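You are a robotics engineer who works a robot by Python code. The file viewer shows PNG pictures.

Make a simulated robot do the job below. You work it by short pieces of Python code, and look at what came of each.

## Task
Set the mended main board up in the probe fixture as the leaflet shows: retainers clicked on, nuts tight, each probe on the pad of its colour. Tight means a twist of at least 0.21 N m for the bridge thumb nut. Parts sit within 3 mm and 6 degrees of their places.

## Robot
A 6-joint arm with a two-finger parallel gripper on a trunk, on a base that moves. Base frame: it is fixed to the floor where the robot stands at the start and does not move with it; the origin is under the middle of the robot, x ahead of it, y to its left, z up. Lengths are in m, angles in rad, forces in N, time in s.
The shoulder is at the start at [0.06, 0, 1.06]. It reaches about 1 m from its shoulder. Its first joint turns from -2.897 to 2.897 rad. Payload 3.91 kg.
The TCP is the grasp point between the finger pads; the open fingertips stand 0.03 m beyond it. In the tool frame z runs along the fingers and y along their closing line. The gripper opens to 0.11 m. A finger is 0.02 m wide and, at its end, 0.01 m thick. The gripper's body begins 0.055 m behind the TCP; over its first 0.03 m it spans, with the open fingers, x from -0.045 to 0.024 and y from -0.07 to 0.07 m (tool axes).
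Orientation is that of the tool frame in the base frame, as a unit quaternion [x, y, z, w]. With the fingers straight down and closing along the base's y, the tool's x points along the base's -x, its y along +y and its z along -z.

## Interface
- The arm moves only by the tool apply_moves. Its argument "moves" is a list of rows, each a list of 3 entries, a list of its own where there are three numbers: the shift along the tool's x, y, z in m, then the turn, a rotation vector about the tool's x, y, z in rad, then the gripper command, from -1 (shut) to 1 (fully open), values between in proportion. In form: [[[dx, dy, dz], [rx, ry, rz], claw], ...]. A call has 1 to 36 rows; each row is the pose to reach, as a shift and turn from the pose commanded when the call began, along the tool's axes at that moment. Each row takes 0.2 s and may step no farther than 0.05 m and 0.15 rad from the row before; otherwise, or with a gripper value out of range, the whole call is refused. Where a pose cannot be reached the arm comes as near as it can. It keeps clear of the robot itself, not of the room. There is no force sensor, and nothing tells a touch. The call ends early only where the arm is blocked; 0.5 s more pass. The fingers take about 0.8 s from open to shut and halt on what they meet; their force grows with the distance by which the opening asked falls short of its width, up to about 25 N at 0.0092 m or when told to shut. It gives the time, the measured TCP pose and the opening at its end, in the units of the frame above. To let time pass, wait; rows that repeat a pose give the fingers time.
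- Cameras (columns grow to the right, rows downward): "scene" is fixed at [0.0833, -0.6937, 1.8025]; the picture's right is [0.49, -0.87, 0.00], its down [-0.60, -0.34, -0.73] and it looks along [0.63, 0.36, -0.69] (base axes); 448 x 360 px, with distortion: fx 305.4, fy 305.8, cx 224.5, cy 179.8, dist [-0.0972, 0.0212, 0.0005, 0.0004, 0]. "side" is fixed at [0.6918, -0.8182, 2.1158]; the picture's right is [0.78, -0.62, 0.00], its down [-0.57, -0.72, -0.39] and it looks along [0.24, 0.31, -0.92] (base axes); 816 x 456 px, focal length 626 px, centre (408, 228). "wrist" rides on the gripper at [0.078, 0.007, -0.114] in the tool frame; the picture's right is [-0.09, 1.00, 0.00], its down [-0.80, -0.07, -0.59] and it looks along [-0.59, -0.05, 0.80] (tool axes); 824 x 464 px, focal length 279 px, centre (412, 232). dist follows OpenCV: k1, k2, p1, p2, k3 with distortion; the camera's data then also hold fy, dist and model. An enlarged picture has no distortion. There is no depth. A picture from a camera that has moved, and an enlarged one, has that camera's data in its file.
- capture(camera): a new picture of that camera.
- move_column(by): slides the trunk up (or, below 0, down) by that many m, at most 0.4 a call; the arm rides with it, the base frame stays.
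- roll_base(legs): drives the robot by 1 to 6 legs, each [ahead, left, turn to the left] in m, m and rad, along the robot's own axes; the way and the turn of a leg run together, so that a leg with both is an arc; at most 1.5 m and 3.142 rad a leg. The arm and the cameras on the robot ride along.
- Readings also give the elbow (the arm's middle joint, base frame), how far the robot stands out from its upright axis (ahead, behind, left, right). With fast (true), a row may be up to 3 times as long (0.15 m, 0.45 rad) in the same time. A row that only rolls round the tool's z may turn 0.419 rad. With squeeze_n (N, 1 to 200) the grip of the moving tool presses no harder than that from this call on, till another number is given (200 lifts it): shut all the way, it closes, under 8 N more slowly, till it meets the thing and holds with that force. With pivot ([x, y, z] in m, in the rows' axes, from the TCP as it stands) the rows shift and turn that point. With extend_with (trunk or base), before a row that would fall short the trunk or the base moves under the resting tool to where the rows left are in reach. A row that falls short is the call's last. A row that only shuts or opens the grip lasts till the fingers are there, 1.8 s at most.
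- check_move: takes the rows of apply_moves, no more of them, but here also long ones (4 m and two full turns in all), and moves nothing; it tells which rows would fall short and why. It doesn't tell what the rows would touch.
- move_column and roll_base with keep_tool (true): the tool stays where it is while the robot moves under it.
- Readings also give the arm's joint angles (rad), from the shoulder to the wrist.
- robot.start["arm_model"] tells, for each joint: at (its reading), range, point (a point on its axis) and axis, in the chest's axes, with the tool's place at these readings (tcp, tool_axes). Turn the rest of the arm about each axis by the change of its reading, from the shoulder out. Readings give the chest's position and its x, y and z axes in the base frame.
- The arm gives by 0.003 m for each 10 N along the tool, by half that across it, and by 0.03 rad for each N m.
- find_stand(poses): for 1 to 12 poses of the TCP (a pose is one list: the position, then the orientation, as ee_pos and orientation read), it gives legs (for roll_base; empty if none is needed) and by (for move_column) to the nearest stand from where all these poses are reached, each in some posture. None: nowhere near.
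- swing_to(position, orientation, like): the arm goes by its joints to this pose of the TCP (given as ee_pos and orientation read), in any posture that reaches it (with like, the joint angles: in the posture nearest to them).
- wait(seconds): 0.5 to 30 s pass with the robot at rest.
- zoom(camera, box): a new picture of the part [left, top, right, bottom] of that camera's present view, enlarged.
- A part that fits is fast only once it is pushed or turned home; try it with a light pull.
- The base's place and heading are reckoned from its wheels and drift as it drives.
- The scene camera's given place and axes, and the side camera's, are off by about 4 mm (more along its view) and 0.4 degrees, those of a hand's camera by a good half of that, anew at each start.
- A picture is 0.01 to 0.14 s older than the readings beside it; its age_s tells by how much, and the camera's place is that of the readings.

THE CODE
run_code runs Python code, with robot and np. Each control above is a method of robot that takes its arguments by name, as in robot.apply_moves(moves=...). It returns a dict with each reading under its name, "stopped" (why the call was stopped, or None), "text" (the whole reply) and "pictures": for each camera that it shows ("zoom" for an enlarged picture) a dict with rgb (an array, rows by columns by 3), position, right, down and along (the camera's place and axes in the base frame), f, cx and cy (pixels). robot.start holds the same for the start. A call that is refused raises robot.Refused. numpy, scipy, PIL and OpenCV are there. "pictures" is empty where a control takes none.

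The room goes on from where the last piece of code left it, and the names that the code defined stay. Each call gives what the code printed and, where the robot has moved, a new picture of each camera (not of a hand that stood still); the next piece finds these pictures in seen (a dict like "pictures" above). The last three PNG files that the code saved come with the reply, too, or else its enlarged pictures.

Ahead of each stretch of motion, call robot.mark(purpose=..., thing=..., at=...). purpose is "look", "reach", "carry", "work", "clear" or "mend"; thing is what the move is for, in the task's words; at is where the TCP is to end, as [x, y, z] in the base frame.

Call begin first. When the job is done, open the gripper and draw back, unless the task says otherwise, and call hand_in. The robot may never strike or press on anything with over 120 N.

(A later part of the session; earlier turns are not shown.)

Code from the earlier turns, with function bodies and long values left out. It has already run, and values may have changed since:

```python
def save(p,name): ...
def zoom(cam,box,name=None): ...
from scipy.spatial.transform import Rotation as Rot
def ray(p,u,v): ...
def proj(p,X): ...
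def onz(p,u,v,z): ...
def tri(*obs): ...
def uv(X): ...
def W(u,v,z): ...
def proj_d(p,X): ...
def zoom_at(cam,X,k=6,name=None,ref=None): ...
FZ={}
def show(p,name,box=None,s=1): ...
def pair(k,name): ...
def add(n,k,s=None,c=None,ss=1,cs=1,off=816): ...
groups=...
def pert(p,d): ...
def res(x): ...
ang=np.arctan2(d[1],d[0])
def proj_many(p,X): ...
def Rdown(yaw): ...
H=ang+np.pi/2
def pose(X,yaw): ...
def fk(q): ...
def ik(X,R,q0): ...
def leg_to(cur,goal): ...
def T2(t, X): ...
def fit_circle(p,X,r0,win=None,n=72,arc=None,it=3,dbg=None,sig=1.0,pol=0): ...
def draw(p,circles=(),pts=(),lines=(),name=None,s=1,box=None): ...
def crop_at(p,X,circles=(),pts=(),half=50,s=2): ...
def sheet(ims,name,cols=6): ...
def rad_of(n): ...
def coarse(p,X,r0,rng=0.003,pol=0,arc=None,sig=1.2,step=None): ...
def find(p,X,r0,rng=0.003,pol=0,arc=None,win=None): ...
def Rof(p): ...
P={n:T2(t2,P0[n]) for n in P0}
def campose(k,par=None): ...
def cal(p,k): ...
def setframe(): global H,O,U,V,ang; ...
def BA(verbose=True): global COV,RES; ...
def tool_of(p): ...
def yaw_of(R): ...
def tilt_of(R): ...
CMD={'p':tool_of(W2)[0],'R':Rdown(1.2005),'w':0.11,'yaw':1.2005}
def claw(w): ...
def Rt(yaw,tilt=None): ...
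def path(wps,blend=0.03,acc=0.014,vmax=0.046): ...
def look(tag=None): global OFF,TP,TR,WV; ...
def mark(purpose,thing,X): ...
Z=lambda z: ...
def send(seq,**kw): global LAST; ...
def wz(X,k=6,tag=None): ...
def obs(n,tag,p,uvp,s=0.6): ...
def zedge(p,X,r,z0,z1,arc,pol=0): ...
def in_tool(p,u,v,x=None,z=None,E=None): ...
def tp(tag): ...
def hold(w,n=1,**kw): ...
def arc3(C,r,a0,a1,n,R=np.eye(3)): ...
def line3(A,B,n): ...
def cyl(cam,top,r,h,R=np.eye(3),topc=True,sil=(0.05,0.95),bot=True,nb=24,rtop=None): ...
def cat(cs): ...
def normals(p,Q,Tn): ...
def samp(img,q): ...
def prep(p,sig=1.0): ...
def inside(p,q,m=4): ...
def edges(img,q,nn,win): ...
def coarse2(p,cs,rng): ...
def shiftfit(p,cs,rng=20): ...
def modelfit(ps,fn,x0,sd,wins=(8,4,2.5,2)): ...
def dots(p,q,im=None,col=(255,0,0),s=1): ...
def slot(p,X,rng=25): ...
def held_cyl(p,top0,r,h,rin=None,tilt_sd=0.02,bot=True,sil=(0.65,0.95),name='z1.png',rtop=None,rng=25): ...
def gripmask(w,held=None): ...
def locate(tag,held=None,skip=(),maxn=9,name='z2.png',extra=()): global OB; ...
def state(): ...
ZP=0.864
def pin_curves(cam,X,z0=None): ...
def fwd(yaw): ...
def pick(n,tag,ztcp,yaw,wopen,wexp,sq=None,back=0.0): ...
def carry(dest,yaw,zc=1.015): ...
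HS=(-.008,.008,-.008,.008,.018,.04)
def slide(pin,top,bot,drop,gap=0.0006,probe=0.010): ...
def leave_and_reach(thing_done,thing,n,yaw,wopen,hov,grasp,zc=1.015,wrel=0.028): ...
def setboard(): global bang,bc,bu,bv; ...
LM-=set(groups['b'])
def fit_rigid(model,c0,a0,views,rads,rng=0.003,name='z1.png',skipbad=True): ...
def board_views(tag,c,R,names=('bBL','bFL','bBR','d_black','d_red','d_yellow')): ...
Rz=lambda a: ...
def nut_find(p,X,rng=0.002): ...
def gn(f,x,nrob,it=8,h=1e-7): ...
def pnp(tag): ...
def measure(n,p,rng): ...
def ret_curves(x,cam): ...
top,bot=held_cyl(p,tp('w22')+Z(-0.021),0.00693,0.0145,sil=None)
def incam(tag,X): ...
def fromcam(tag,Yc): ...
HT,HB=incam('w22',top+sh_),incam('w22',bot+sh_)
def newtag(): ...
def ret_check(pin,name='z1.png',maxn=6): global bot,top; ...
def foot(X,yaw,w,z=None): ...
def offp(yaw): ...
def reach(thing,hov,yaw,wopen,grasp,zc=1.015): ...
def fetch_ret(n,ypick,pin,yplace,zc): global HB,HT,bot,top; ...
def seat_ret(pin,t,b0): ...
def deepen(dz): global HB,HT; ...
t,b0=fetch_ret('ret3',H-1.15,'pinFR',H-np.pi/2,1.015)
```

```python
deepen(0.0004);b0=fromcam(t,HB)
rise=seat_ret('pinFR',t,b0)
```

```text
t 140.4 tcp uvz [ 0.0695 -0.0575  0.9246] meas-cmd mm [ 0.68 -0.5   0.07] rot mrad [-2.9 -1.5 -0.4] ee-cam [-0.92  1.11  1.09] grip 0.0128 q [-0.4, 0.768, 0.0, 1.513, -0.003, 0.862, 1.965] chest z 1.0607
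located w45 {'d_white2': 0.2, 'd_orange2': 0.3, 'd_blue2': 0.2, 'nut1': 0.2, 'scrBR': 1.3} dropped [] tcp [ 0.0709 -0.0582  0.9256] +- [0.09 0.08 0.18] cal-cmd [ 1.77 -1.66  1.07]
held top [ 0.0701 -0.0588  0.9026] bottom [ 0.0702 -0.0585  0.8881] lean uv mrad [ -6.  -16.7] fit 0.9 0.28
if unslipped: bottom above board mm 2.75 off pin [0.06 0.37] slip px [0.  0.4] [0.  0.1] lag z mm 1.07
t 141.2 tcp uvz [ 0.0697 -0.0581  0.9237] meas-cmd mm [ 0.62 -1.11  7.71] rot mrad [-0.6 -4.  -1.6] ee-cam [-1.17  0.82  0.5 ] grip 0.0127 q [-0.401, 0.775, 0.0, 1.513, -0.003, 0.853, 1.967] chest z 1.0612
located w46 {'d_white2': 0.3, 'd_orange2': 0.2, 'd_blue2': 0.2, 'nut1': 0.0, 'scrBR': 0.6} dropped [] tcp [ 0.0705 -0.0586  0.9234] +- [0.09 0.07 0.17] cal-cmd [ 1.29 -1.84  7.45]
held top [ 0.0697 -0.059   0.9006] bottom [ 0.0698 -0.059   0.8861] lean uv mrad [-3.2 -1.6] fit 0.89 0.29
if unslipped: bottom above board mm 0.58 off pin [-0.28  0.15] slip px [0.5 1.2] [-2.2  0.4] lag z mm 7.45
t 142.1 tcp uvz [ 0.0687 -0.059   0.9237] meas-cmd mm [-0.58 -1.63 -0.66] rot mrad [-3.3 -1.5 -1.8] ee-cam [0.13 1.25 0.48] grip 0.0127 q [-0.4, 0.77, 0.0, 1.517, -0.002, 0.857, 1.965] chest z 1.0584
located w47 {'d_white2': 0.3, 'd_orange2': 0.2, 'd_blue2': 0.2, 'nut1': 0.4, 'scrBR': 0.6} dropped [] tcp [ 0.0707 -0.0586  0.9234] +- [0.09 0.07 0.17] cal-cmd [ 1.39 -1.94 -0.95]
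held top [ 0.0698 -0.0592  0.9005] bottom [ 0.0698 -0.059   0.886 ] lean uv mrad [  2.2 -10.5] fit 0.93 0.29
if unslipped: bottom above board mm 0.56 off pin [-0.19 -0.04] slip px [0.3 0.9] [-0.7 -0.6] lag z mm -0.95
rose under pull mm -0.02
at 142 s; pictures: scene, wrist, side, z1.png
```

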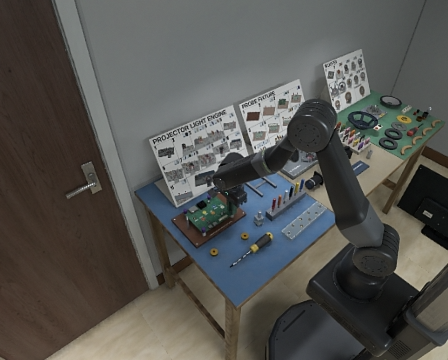

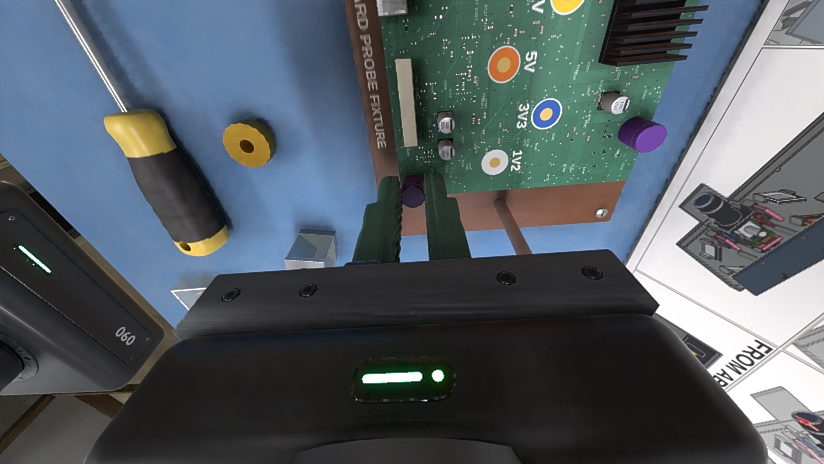

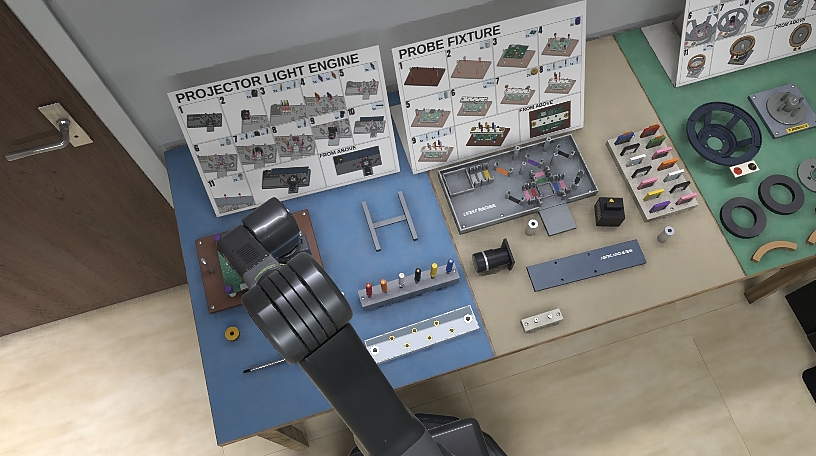

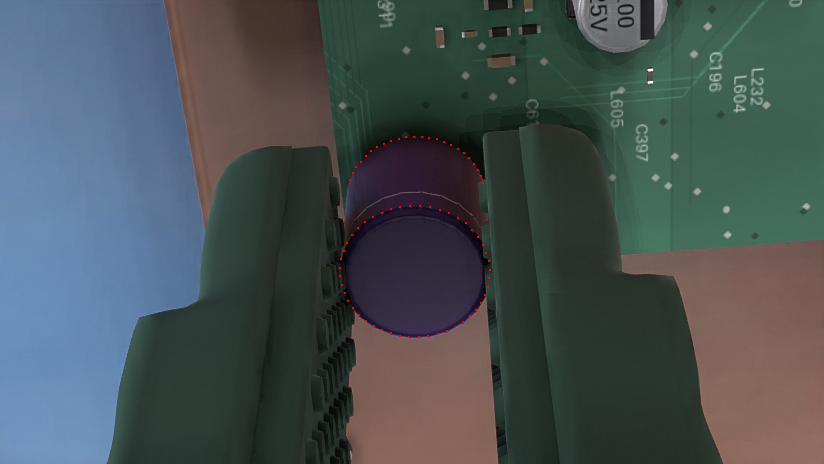

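```python
mark('clear','retainer',CMD['p']+Z(0.05));hold(0.026)
t=newtag();look(t);locate(t,held=HS,skip=['pinFR'],name=None,maxn=4)
HSL=(-.011,.011,-.011,.011,.010,.058)
def sl_check(post,name='z1.png',maxn=7):
    global top,bot
    t=newtag();look(t);locate(t,held=HSL,skip=[post],name=None,maxn=maxn)
    p=wz(TP+Z(-0.034),k=5,tag=t)
    top,bot=held_cyl(p,tp(t)+Z(-0.011),0.00996,0.046,sil=(0.55,0.95),name=name)
    print('bottom - post',((uv(bot)-uv(P[post]))*1000).round(2),'top',((uv(top)-uv(P[post]))*1000).round(2))
    return t
def fetch_sl(n,ypick,post,yplace):
    reach('sleeve',P[n]+Z(0.05),ypick,0.036,P[n]+Z(0.011),1.015)
    t=newtag();look(t);locate(t,name=None);save(WV,'z3.png')
    p=wz(P[n],k=6,tag=t);c,rad,e,k=find(p,P[n],0.00996,0.003);c2,rad2,e,k2=find(p,c,0.0045,0.0005,win=0.0008);print('seen at',(uv(c)-uv(P[n]))*1000,k,rad,rad2)
    assert np.abs(c-P[n]).max()<0.002 and np.abs(tp(t)-P[n])[:2].max()<0.004
    P[n+'x']=c;LM.discard(n);pick(n+'x',t,0.9073,ypick,0.034,0.020)
    mark('carry','sleeve',np.r_[P[post][:2],0.921])
    carry(P[post]+Z(0.005+0.057)-offp(yplace),yplace,1.04)
    return sl_check(post)
t=fetch_sl('sl0',H-0.7,'postR',H-1.2)
```

```text
t 143.0 tcp uvz [ 0.0697 -0.0575  0.9235] meas-cmd mm [ 0.91 -0.6  -0.89] rot mrad [-4.6 -3.1 -2.1] ee-cam [0.85 0.12 0.82] grip 0.0254 q [-0.4, 0.77, 0.0, 1.515, -0.002, 0.859, 1.965] chest z 1.0586
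located w48 {'d_white2': 0.4, 'd_orange2': 0.2, 'd_blue2': 0.1, 'nut1': 0.2} dropped [] tcp [ 0.0718 -0.0586  0.9241] +- [0.1  0.08 0.21] cal-cmd [ 2.43 -2.27 -0.27]
t 147.5 tcp uvz [ 0.5757 -0.1104  0.9471] meas-cmd mm [ 0.95 -2.04  0.85] rot mrad [-4.7  0.9 -6. ] ee-cam [0.11 1.35 0.52] grip 0.0358 q [0.583, 0.846, 0.0, 1.267, -0.003, 1.03, 0.112] chest z 1.0595
located w49 {'sl0': 0.5, 'sl1': 0.8} dropped [] tcp [ 0.5758 -0.1088  0.947 ] +- [0.15 0.12 0.29] cal-cmd [ 1.68 -0.63  0.74]
seen at [0.025  0.0575 0.    ] 0.9861111111111112 0.00994300506303138 0.0044548823832833975
grip 0.0188
t 154.3 tcp uvz [0.0987 0.0013 1.0009] meas-cmd mm [ 1.28 -0.14 -0.96] rot mrad [-3.8 -3.3 -3.2] ee-cam [-1.4   0.89  2.32] grip 0.0188 q [-0.312, 0.74, 0.0, 1.286, -0.003, 1.117, 1.508] chest z 1.0593
located w50 {'d_white2': 0.1, 'd_blue2': 0.0, 'scrBR': 0.6, 'scrFR': 0.6, 'brL': 1.1, 'h_black': 1.0, 'h_yellow': 0.6} dropped [] tcp [0.0994 0.0012 1.0016] +- [0.12 0.12 0.21] cal-cmd [ 1.93 -0.51 -0.21]
held top [0.1002 0.001  0.9905] bottom [0.1006 0.0008 0.9445] lean uv mrad [-7.8  4.5] fit 0.87 0.24
bottom - post [0.71 0.76 4.68] top [ 0.35  0.97 50.68]
at 154 s; pictures: scene, wrist, side, z3.png, z1.png
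```

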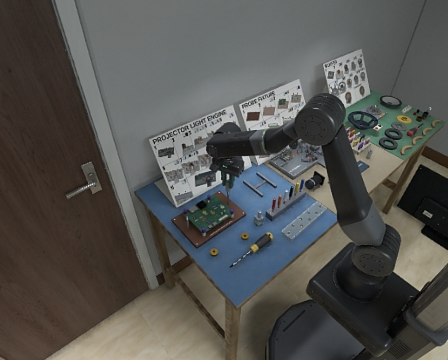

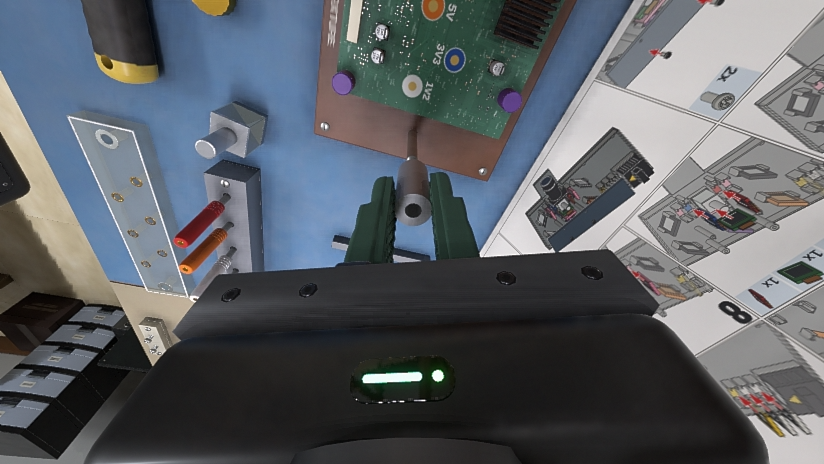

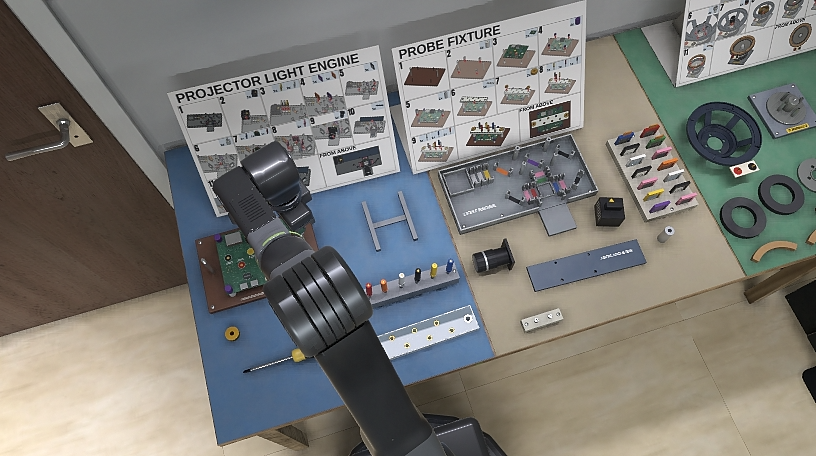

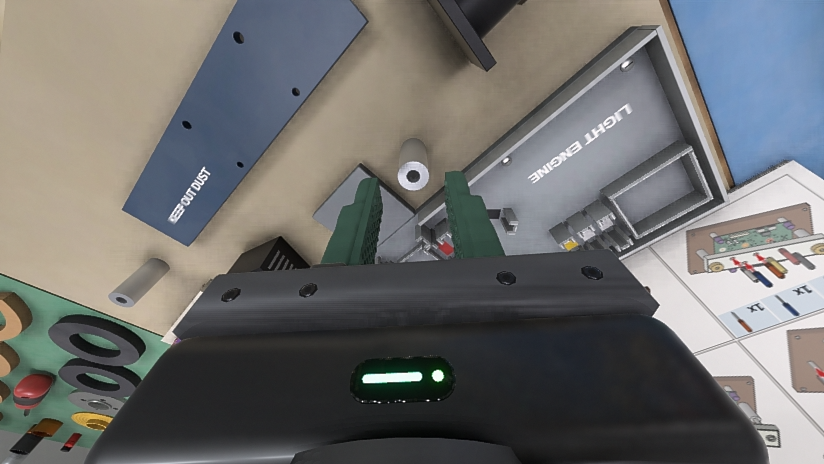

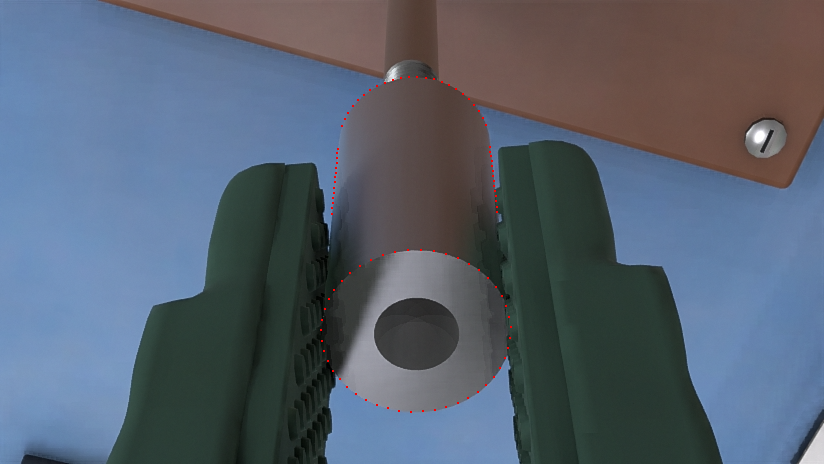

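```python
def slide2(post,t,top,bot,zend,probe=0.008,mid=None):
    d=P[post]-(0.8*bot+0.2*top);d[2]=0;c0=CMD['p']+d;y=CMD['yaw'];w=CMD['w']
    z_end=CMD['p'][2]+(zend-bot[2]);above=bot[2]-P[post][2];l0=tp(t)-CMD['p']
    send([(c0-Z(max(above-0.002,0)),CMD['R'],w,y)]+[(c0-Z(above+s),CMD['R'],w,y) for s in np.linspace(0.0005,probe,3)]);lag=state()
    assert lag[2]-l0[2]<0.003,'caught'
    send(path([(np.r_[c0[:2],z_end],y,w,0.014)]))
slide2('postR',t,top,bot,ZP+0.0003)
t=sl_check('postR',maxn=5)
```

```text
lag mm [1.6 0.1 0.8] grip 0.0188
t 156.8 tcp uvz [ 0.0972 -0.001   0.9203] meas-cmd mm [-0.05 -1.25 -1.29] rot mrad [-3.3 -3.9 -1.9] ee-cam [-0.99  0.34  0.07] grip 0.0189 q [-0.314, 0.853, 0.0, 1.349, -0.005, 0.939, 1.513] chest z 1.0593
located w51 {'d_white2': 0.3, 'd_blue2': 0.4, 'scrFR': 0.5, 'scrBR': 1.3} dropped [] tcp [ 0.0985 -0.0003  0.9211] +- [0.08 0.07 0.19] cal-cmd [ 1.48 -1.06 -0.47]
held top [ 0.0992 -0.0006  0.9103] bottom [ 0.0996 -0.0006  0.8643] lean uv mrad [-8.1  1.8] fit 0.83 0.2
bottom - post [ -0.28  -0.64 -75.52] top [ -0.66  -0.56 -29.52]
at 157 s; pictures: scene, wrist, side, z1.png
```

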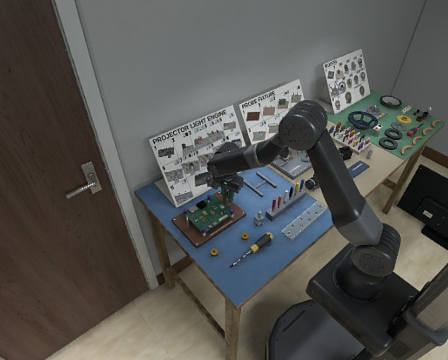

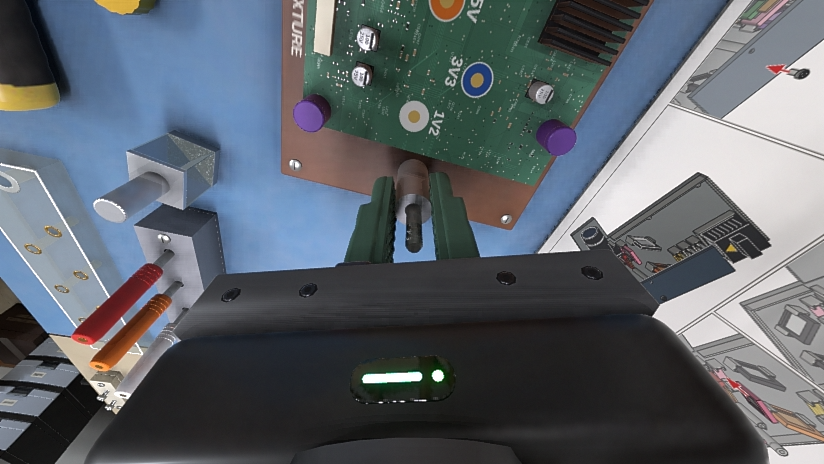

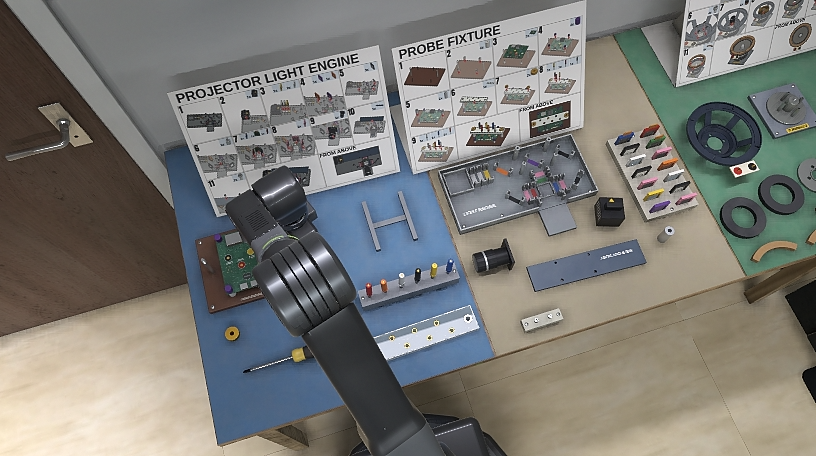

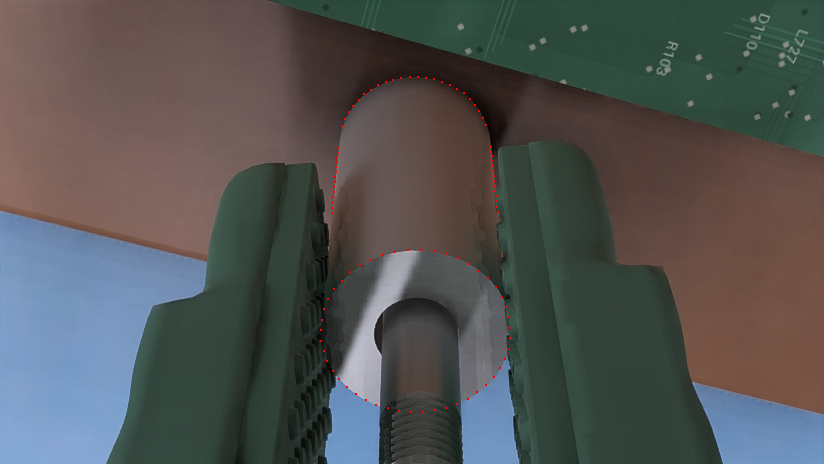

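```python
mark('clear','sleeve',CMD['p']+Z(0.07));hold(0.033)
def fetch_sl(n,ypick,post,yplace):
    reach('sleeve',P[n]+Z(0.05),ypick,0.036,P[n]+Z(0.011),1.035)
    t=newtag();look(t);locate(t,name=None);save(WV,'z3.png')
    p=wz(P[n],k=6,tag=t);c,rad,e,k=find(p,P[n],0.00996,0.003);print('seen at',(uv(c)-uv(P[n]))*1000,k,rad)
    assert np.abs(c-P[n]).max()<0.002 and np.abs(tp(t)-P[n])[:2].max()<0.004
    P[n+'x']=c;LM.discard(n);pick(n+'x',t,0.9073,ypick,0.034,0.020)
    mark('carry','sleeve',np.r_[P[post][:2],0.921])
    carry(P[post]+Z(0.005+0.057)-offp(yplace),yplace,1.04)
    return sl_check(post)
t=fetch_sl('sl1',H-1.15,'postL',H-1.2)
```

```text
t 163.7 tcp uvz [ 0.8442 -0.2096  0.9451] meas-cmd mm [ 0.53 -0.37 -1.1 ] rot mrad [-4.6  0.9  1.5] ee-cam [0.94 0.18 1.66] grip 0.036 q [0.986, 1.175, 0.0, 0.592, -0.003, 1.377, 0.155] chest z 1.0605
located w52 {'sl1': 0.1} dropped [] tcp [ 0.845  -0.2095  0.9455] +- [0.36 0.11 0.72] cal-cmd [ 1.34 -0.6  -0.71]
seen at [-0.0157 -0.004   0.    ] 1.0 0.00993157626492396
grip 0.018
t 172.8 tcp uvz [-0.1006 -0.0006  1.0022] meas-cmd mm [ 0.99 -2.1   0.33] rot mrad [ 0.1 -3.4 -2.8] ee-cam [-0.92  0.31  1.43] grip 0.018 q [-0.618, 0.871, 0.0, 1.033, -0.002, 1.236, 1.81] chest z 1.0587
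located w53 {'scrFL': 0.2, 'scrBL': 0.4, 'nut0': 0.6, 'brL': 0.7, 'nut1': 0.3, 'h_red': 1.0} dropped [] tcp [-0.0998 -0.0008  1.0032] +- [0.16 0.15 0.25] cal-cmd [ 1.72 -2.59  1.41]
held top [-0.0994 -0.0011  0.9909] bottom [-0.0988 -0.0012  0.945 ] lean uv mrad [-13.7   1.9] fit 0.84 0.25
bottom - post [ 1.05 -1.21  5.12] top [ 0.42 -1.12 51.11]
at 173 s; pictures: scene, wrist, side, z3.png, z1.png
```

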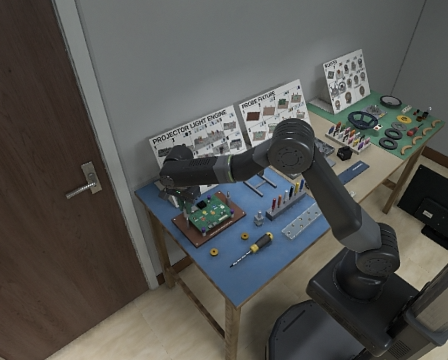

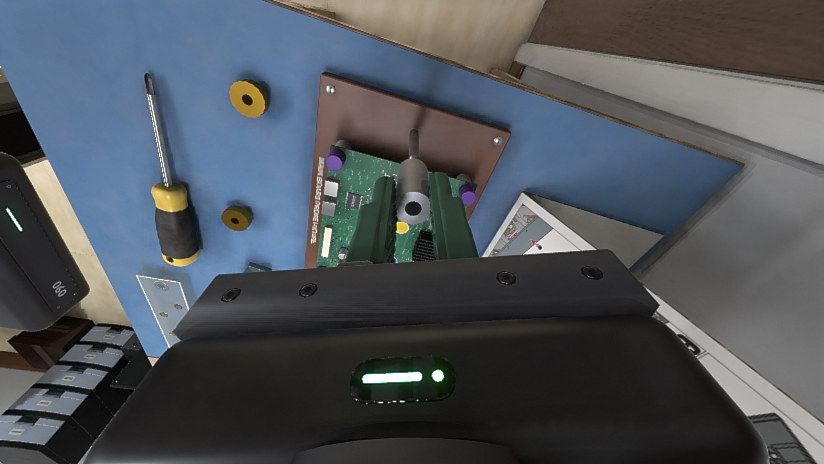

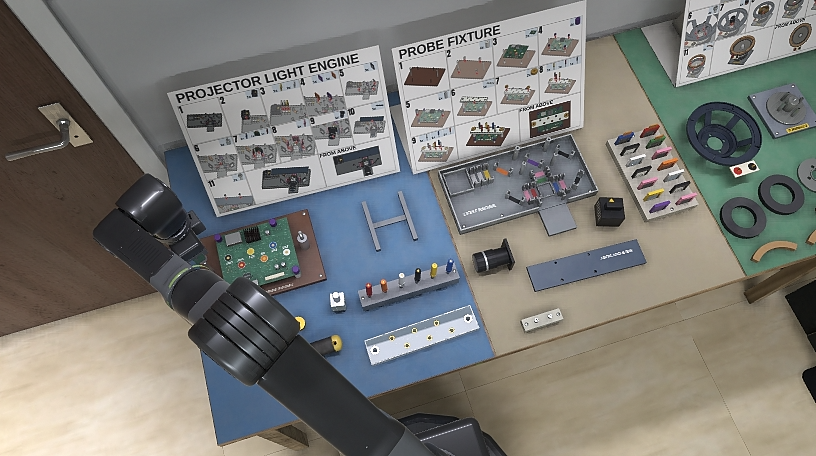

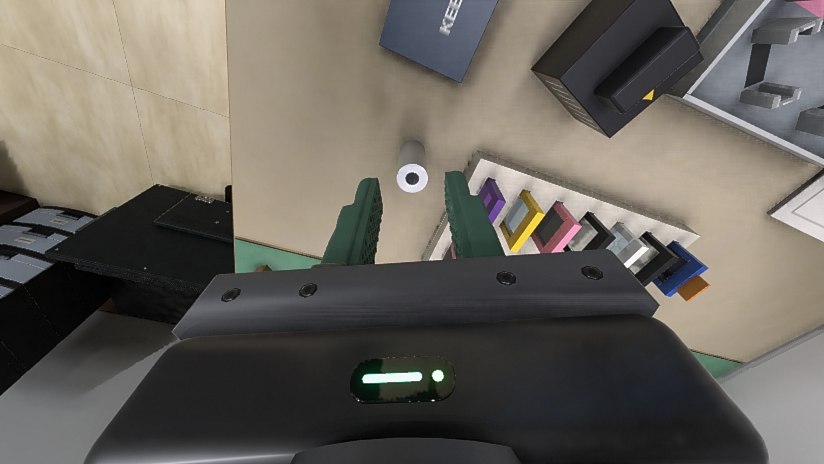

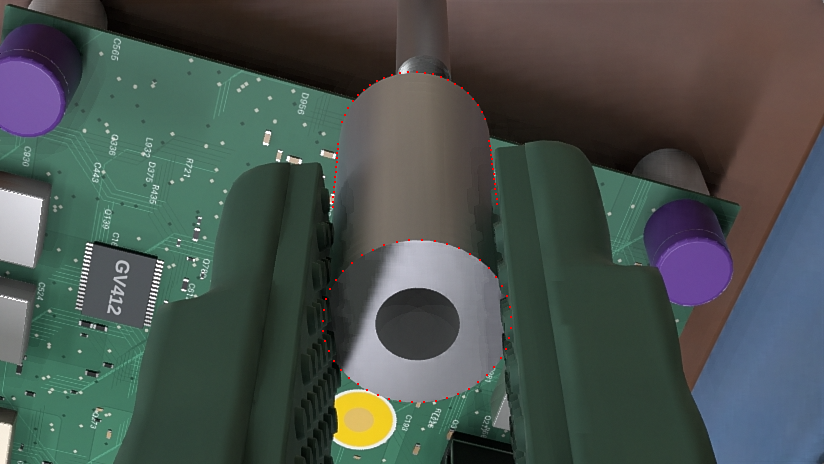

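```python
slide2('postL',t,top,bot,ZP+0.0003)
t=sl_check('postL',maxn=5)
d=P['brR']-P['brL'];gang=np.arctan2(d[1],d[0]);gc=(P['brR']+P['brL'])/2
GM={n:Rz(-gang)@(P[n]-gc)*[1,1,0] for n in groups['br']};print(gang-ang,{n:(v*1000).round(2) for n,v in GM.items()})
s_=cal(FZ['side','bridge'],'side')
for q in ((64,268),(699,55),(755,194),(110,414)): print(Rz(-gang)@(onz(s_,*q,gc[2])-gc)*1000)
s_=cal(FZ['side','probes'],'side')
for q in ((95,305),(121,402),(705,228)): print(uv(onz(s_,*q,0.8825)))
print(uv(gc))
```

```text
lag mm [ 0.2 -0.9  1.8] grip 0.018
t 175.3 tcp uvz [-0.102   0.0009  0.9223] meas-cmd mm [ 0.66 -1.63  1.14] rot mrad [-1.3 -2.7 -1.8] ee-cam [ 0.35 -0.    0.38] grip 0.018 q [-0.618, 0.979, 0.0, 1.08, -0.002, 1.084, 1.812] chest z 1.0588
located w54 {'d_black2': 1.0, 'scrBL': 0.6, 'scrFL': 0.5, 'nut0': 0.2, 'brL': 0.3} dropped [] tcp [-0.1008  0.0007  0.9226] +- [0.1  0.08 0.14] cal-cmd [ 1.72 -2.25  1.44]
held top [-0.1005  0.0004  0.9104] bottom [-0.1     0.0001  0.8645] lean uv mrad [-10.9   5.6] fit 0.77 0.27
bottom - post [ -0.1    0.11 -75.38] top [ -0.6    0.37 -29.39]
0.027359591145002693 {'brL': array([-99.92,   0.  ,   0.  ]), 'brR': array([99.92,  0.  , -0.  ]), 'h_black': array([-59.91,  12.05,   0.  ]), 'h_red': array([-35.96, -11.94,   0.  ]), 'h_yellow': array([-11.98,  12.05,   0.  ]), 'h_orange': array([ 12.01, -11.96,   0.  ]), 'h_blue': array([35.97, 12.04,  0.  ]), 'h_white': array([ 59.97, -11.96,   0.  ])}
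[-114.3867   25.6096    0.    ]
[114.3143  25.3214   0.    ]
[114.6521 -26.252    0.    ]
[-114.5866  -25.9339    0.    ]
[ 0.1801 -0.1371  0.8825]
[ 0.1793 -0.1728  0.8825]
[ 0.3887 -0.1733  0.8825]
[ 0.2795 -0.2588  0.8664]
at 175 s; pictures: scene, wrist, side, z1.png
```

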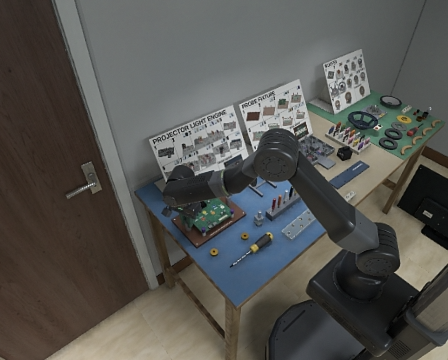

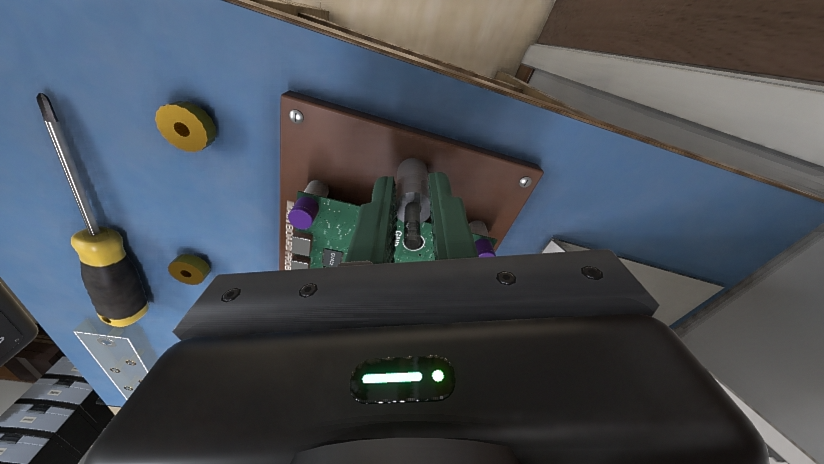

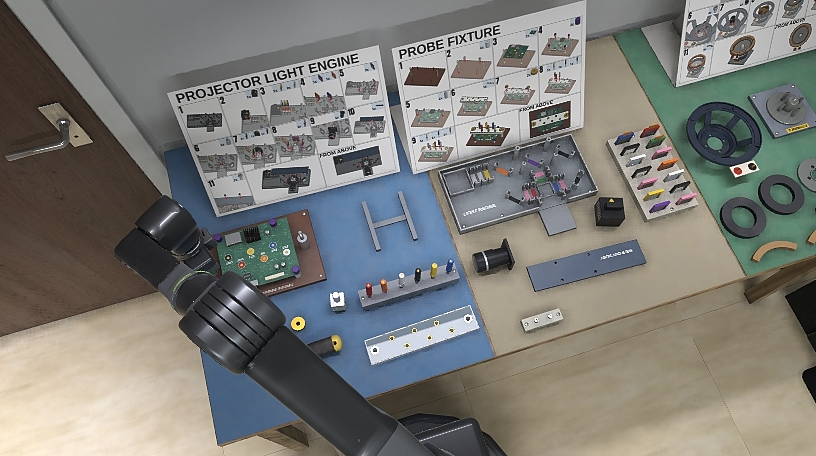

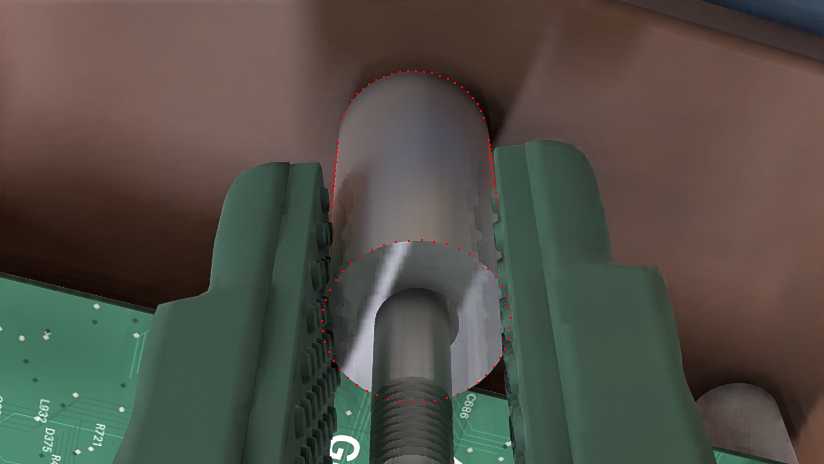

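```python
for n in ('BL','BR','FL','FR'): P['ret'+n]=np.r_[P['pin'+n][:2],0.9002];LM.add('ret'+n)
def chk(poses):
    p0,R0=CMD['p'],CMD['R']
    rows=[[[float(x) for x in R0.T@(p-p0)],[float(x) for x in Rot.from_matrix(R0.T@Rdown(y)).as_rotvec()],0] for p,y in poses]
    print(robot.check_move(moves=rows)['text'])
chk([(CMD['p']+Z(0.11),CMD['yaw']),(np.r_[gc[:2],1.03],gang),(np.r_[gc[:2],0.885],gang)])
```

```text
every row is in reach
at 175 s; pictures: scene, wrist, side
```

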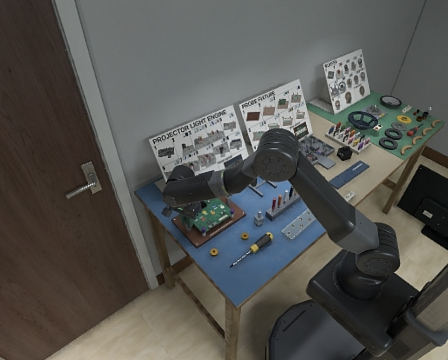

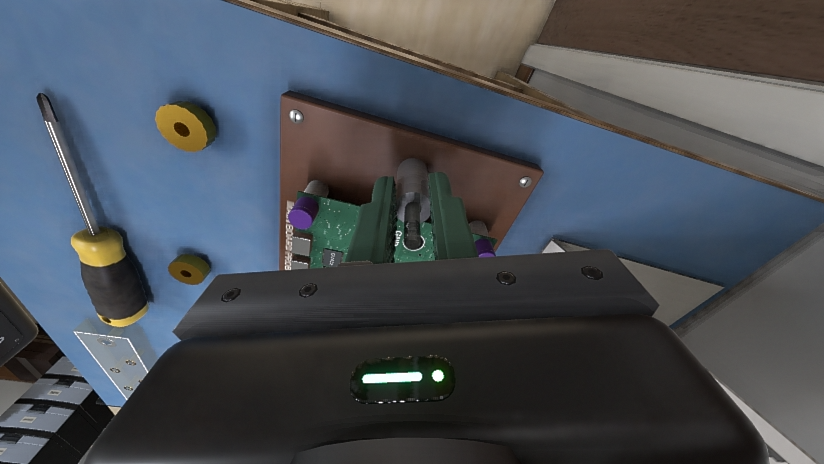

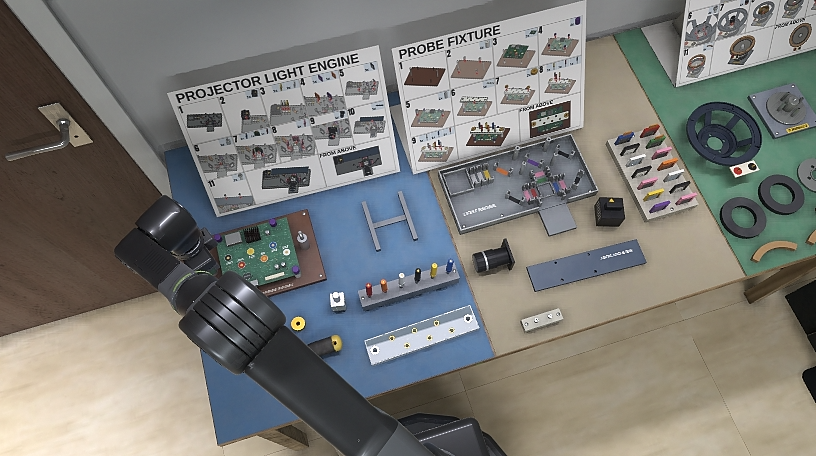

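```python
mark('clear','sleeve',CMD['p']+Z(0.07));hold(0.033)
reach('bridge',gc+Z(0.065),gang,0.070,gc+Z(0.019),1.035)
t=newtag();look(t);locate(t,maxn=9)
p=wz(P['p_white']-Z(0.03),k=2.2,tag=t);save(p,'z1.png')
```

```text
t 180.7 tcp uvz [ 0.2774 -0.2576  0.9339] meas-cmd mm [ 0.8  -0.33  2.55] rot mrad [-0.6  2.5 -4.6] ee-cam [-0.44  2.99  0.96] grip 0.0695 q [0.028, 0.449, 0.0, 2.117, 0.005, 0.579, 1.506] chest z 1.0596
located w55 {'h_yellow': 0.7, 'h_orange': 0.5, 'h_red': 0.4, 'h_blue': 0.4, 'h_black': 0.3, 'h_white': 0.5} dropped [] tcp [ 0.2785 -0.2559  0.9343] +- [0.09 0.08 0.2 ] cal-cmd [2.34 0.86 2.92]
at 181 s; pictures: scene, wrist, side, z2.png, z1.png
```

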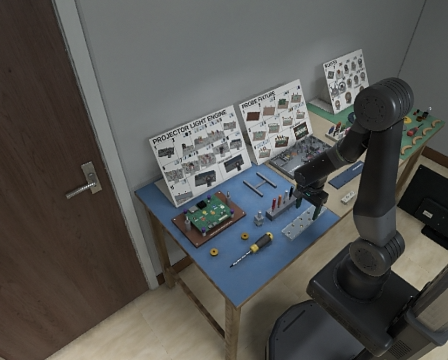

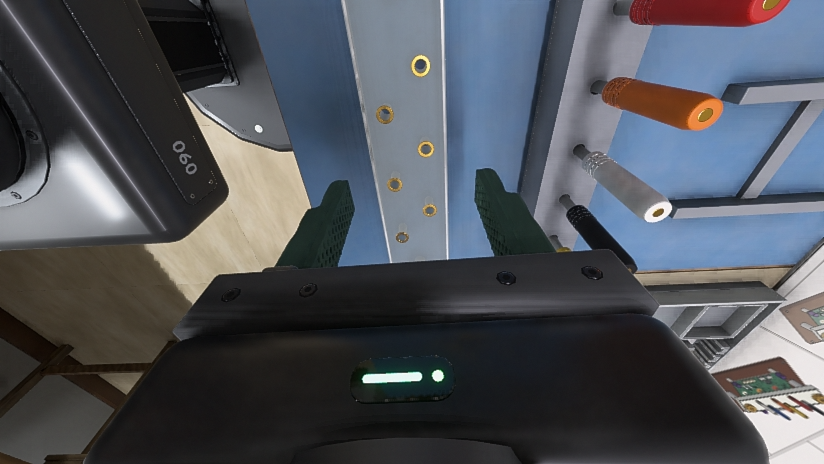

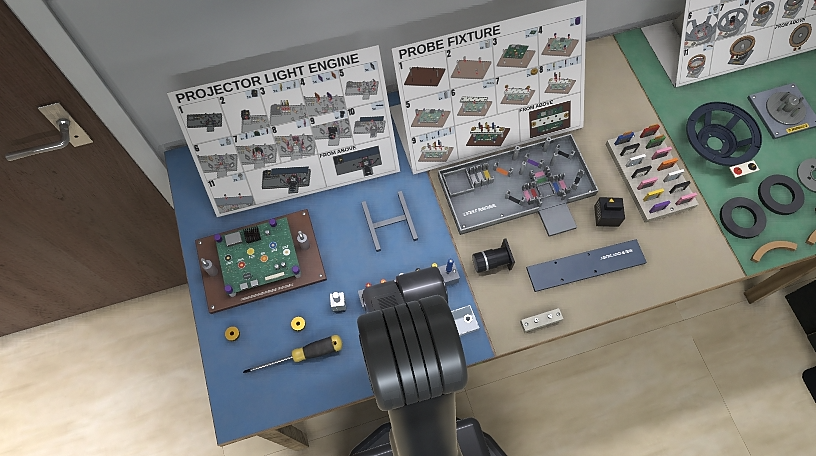

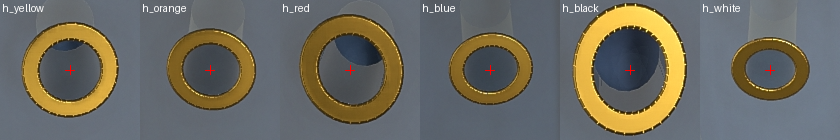

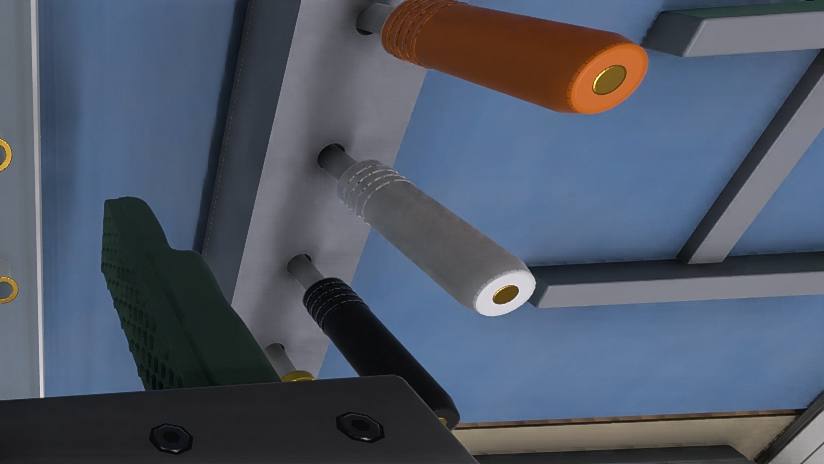

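```python
sS=cal(zoom_at('side',W(0,0,0.886),k=4.5),'side');draw(sS,[(P['ret'+n],0.0069) for n in ('BL','BR','FL','FR')]+[(np.r_[P[n][:2],0.910],0.01) for n in('postL','postR')],name='z3.png')
for n in ('BL','BR','FL','FR'):
    c,rad,e,k=find(sS,P['ret'+n],0.0069,0.002);print(n,(uv(c)-uv(P['ret'+n]))*1000)
for n in ('p_orange','p_white'):
    pp=wz(P[n],k=6,tag=t);c,rad,e,k=find(pp,P[n],0.0022,0.003,win=0.0004);print(n,(uv(c)-uv(P[n]))*1000,rad,k);obs(n,t,pp,proj(pp,c),0.8)
off=tp(t)-CMD['p'];g=np.r_[gc[:2],0.8855]
send(path([(g-off,gang,0.066,0.02)]));hold(0.0);print(LAST['gripper_width'])
assert 0.048<LAST['gripper_width']<0.053
LM-=set(groups['br'])
mark('carry','bridge',W(0,0,0.945))
c=CMD['p'];dest=W(0,0,0.9398+0.006+0.0353)-np.array([0.0016,-0.002,0.0])
send(path([(np.r_[c[:2],1.012],gang,0),(np.r_[dest[:2],1.012],ang,0),(dest,ang,0,0.02)],blend=0.035,acc=0.009,vmax=0.036))
t=newtag();look(t);locate(t,skip=[n for n in LM if n.startswith(('post','d_'))])
HN=['h_black','h_red','h_yellow','h_orange','h_blue']
def bridge_fit(t,c0):
    v=[(wz(c0+Rz(ang)@GM[n],k=6,tag=t),[n]) for n in HN];return fit_rigid(GM,c0,ang,v,rad_of,name=None)
cG,RG=bridge_fit(t,tp(t)-Z(0.019))
sc=cal(zoom_at('scene',W(0,0,0.95)),'scene');draw(sc,[(cG+RG@GM[n],0.00875) for n in('brL','brR')],name='z1.png',s=2.5)
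for n,m in (('brL','postL'),('brR','postR')):
    X=cG+RG@GM[n];cc,rad,e,k=find(sc,X,0.00875,0.002);print(n,'wrist',(uv(X)-uv(P[m]))*1000,'scene',(uv(cc)-uv(P[m]))*1000,k)
```

```text
BL [-0.136   0.0131  0.    ]
BR [ 0.027  -0.0695  0.    ]
FL [-0.6121  0.5236  0.    ]
FR [-0.2078 -0.109   0.    ]
p_orange [ 0.0311 -0.5536  0.    ] 0.0021714168349358733 0.8888888888888888
p_white [-0.119  -0.6308  0.    ] 0.0021764824224456973 1.0
0.0521
t 187.7 tcp uvz [-0.0028 -0.0003  0.9823] meas-cmd mm [-1.14 -1.27  1.21] rot mrad [-2.3 -0.5 -4.6] ee-cam [-0.16  0.53  1.39] grip 0.0521 q [-0.476, 0.813, 0.0, 1.211, -0.002, 1.115, 2.042] chest z 1.0601
located w56 {'retFL': 2.5, 'retBL': 0.6, 'nut0': 1.1, 'nut1': 0.4} dropped [] tcp [-0.0011 -0.0003  0.982 ] +- [0.11 0.14 0.25] cal-cmd [ 0.5  -1.92  0.88]
rigid [-0.0005 -0.0008  0.9651] yaw mrad -0.4 slope u,v mrad [ 3.9 -3.8] sd [0.09 0.06 0.21 8.33 4.25 1.1 ] [('h_black', 0.2), ('h_red', 0.3), ('h_yellow', 0.4), ('h_orange', 0.4), ('h_blue', 0.3)]
brL wrist [-0.5153 -0.8007 24.9268] scene [-0.5517 -0.2131 24.9268] 1.0
brR wrist [-0.3946 -0.8741 25.6868] scene [-0.7018 -0.9328 25.6868] 0.9305555555555556
at 188 s; pictures: scene, wrist, side, z3.png, z2.png, z1.png
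```

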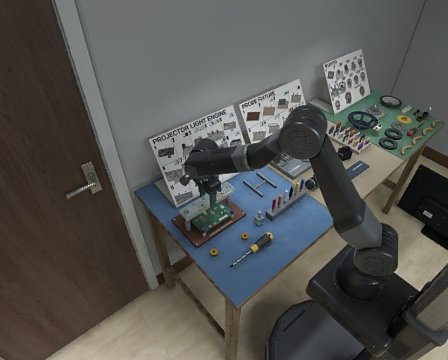

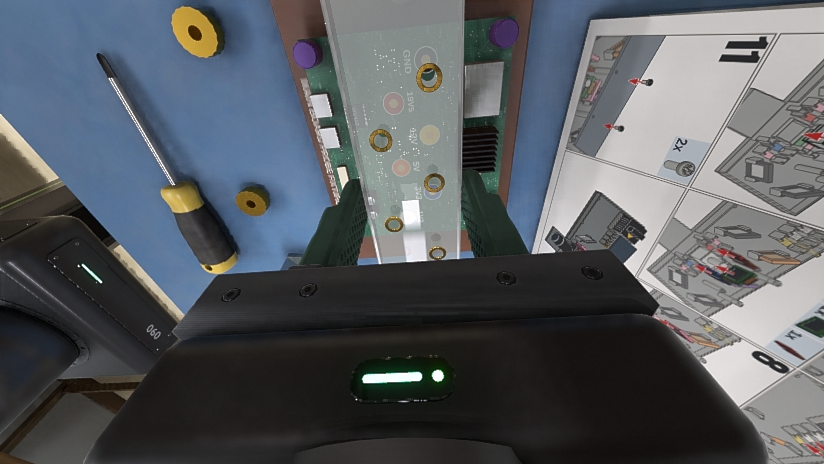

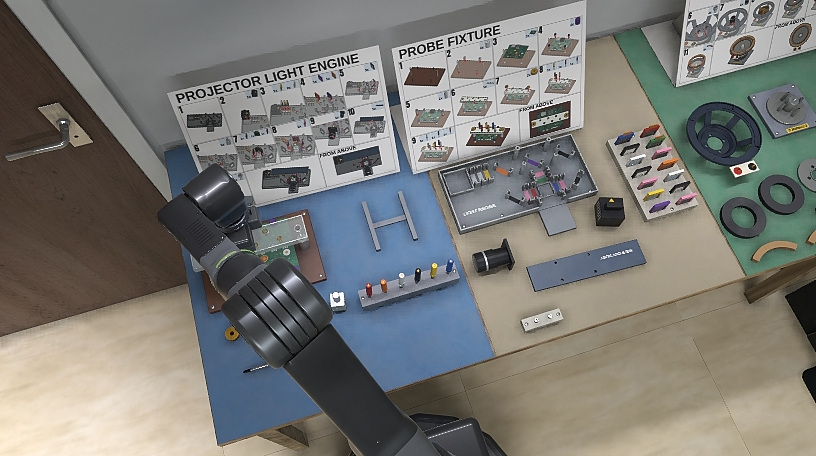

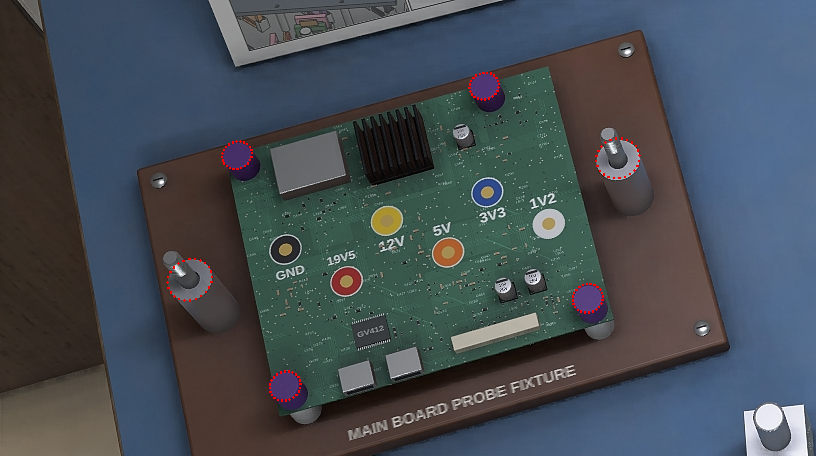

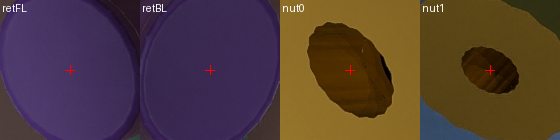

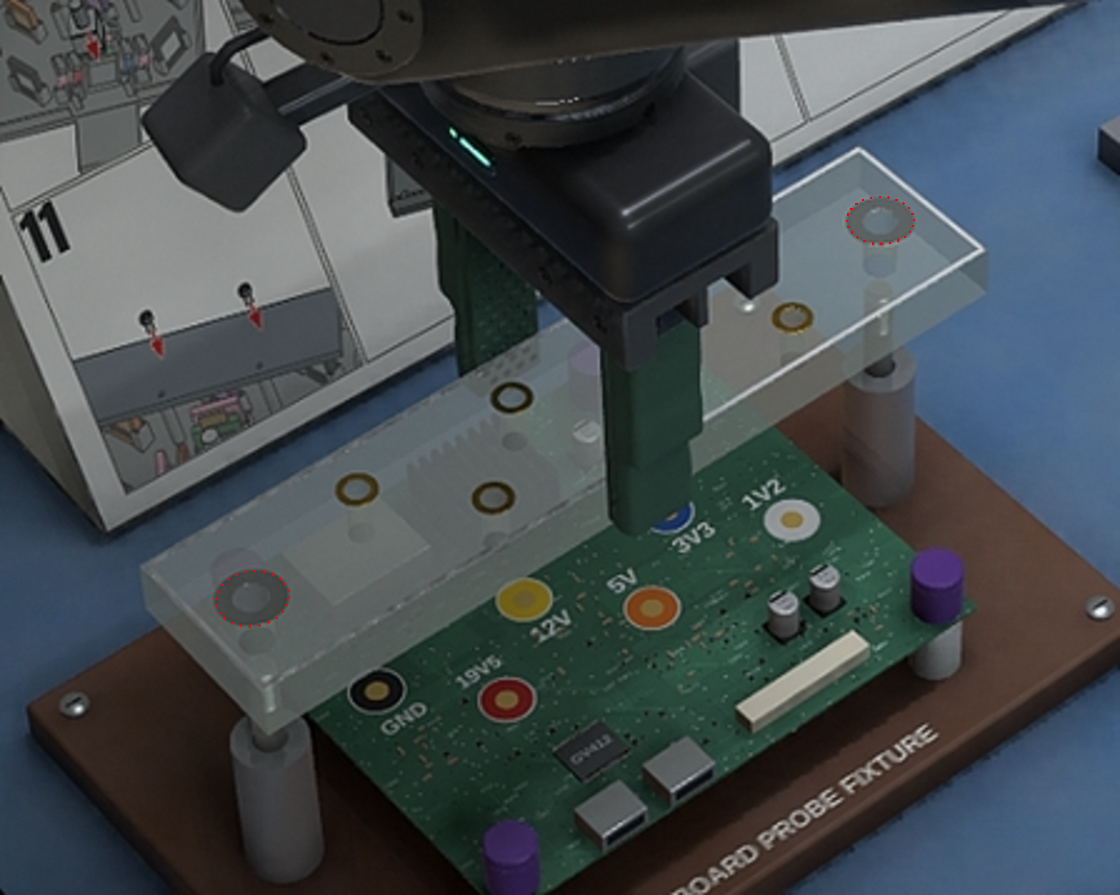

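```python
ims=[]
sc2=cal(zoom_at('scene',W(0,0,0.89)),'scene')
for n in ('FL','BL','FR'):
    X=P['ret'+n];ps=[sS]+([wz(X,k=6,tag=t)] if n!='FR' else [])+([sc2] if n!='BL' else [])
    x,k,e=modelfit(ps,lambda x,cam:cyl(cam,x[:3],0.00693,0.0145,Rot.from_rotvec([x[3],x[4],0]).as_matrix(),sil=(0.1,0.9)),np.r_[X,0,0],[.002,.002,.002,.05,.05],wins=(4,3,2,2))
    print(n,(uv(x[:3])-uv(X))*1000,x[3:]*1000,k,e)
    for p in ps:
        s=1.3 if p['f']<1700 else (4 if p['f']>2000 else 6);c=proj(p,X-Z(0.006));h=130/s
        ims.append(draw(p,[(X,0.00693),(X-Z(0.0145),0.00693)],s=s,box=(c[0]-h,c[1]-h,c[0]+h,c[1]+h)))
sheet(ims,'z1.png',4)
```

```text
FL [-0.1679  0.2574  1.5783] [2.0206 3.9133] 0.8133333333333334 0.33724908044845275
BL [-0.0295 -0.189   0.7045] [-2.2233  3.0031] 0.825 0.35932317153372373
FR [-0.116  -0.0733  0.6854] [-6.7866 15.6928] 0.745 0.3144477379669363
at 188 s; pictures: z1.png
```

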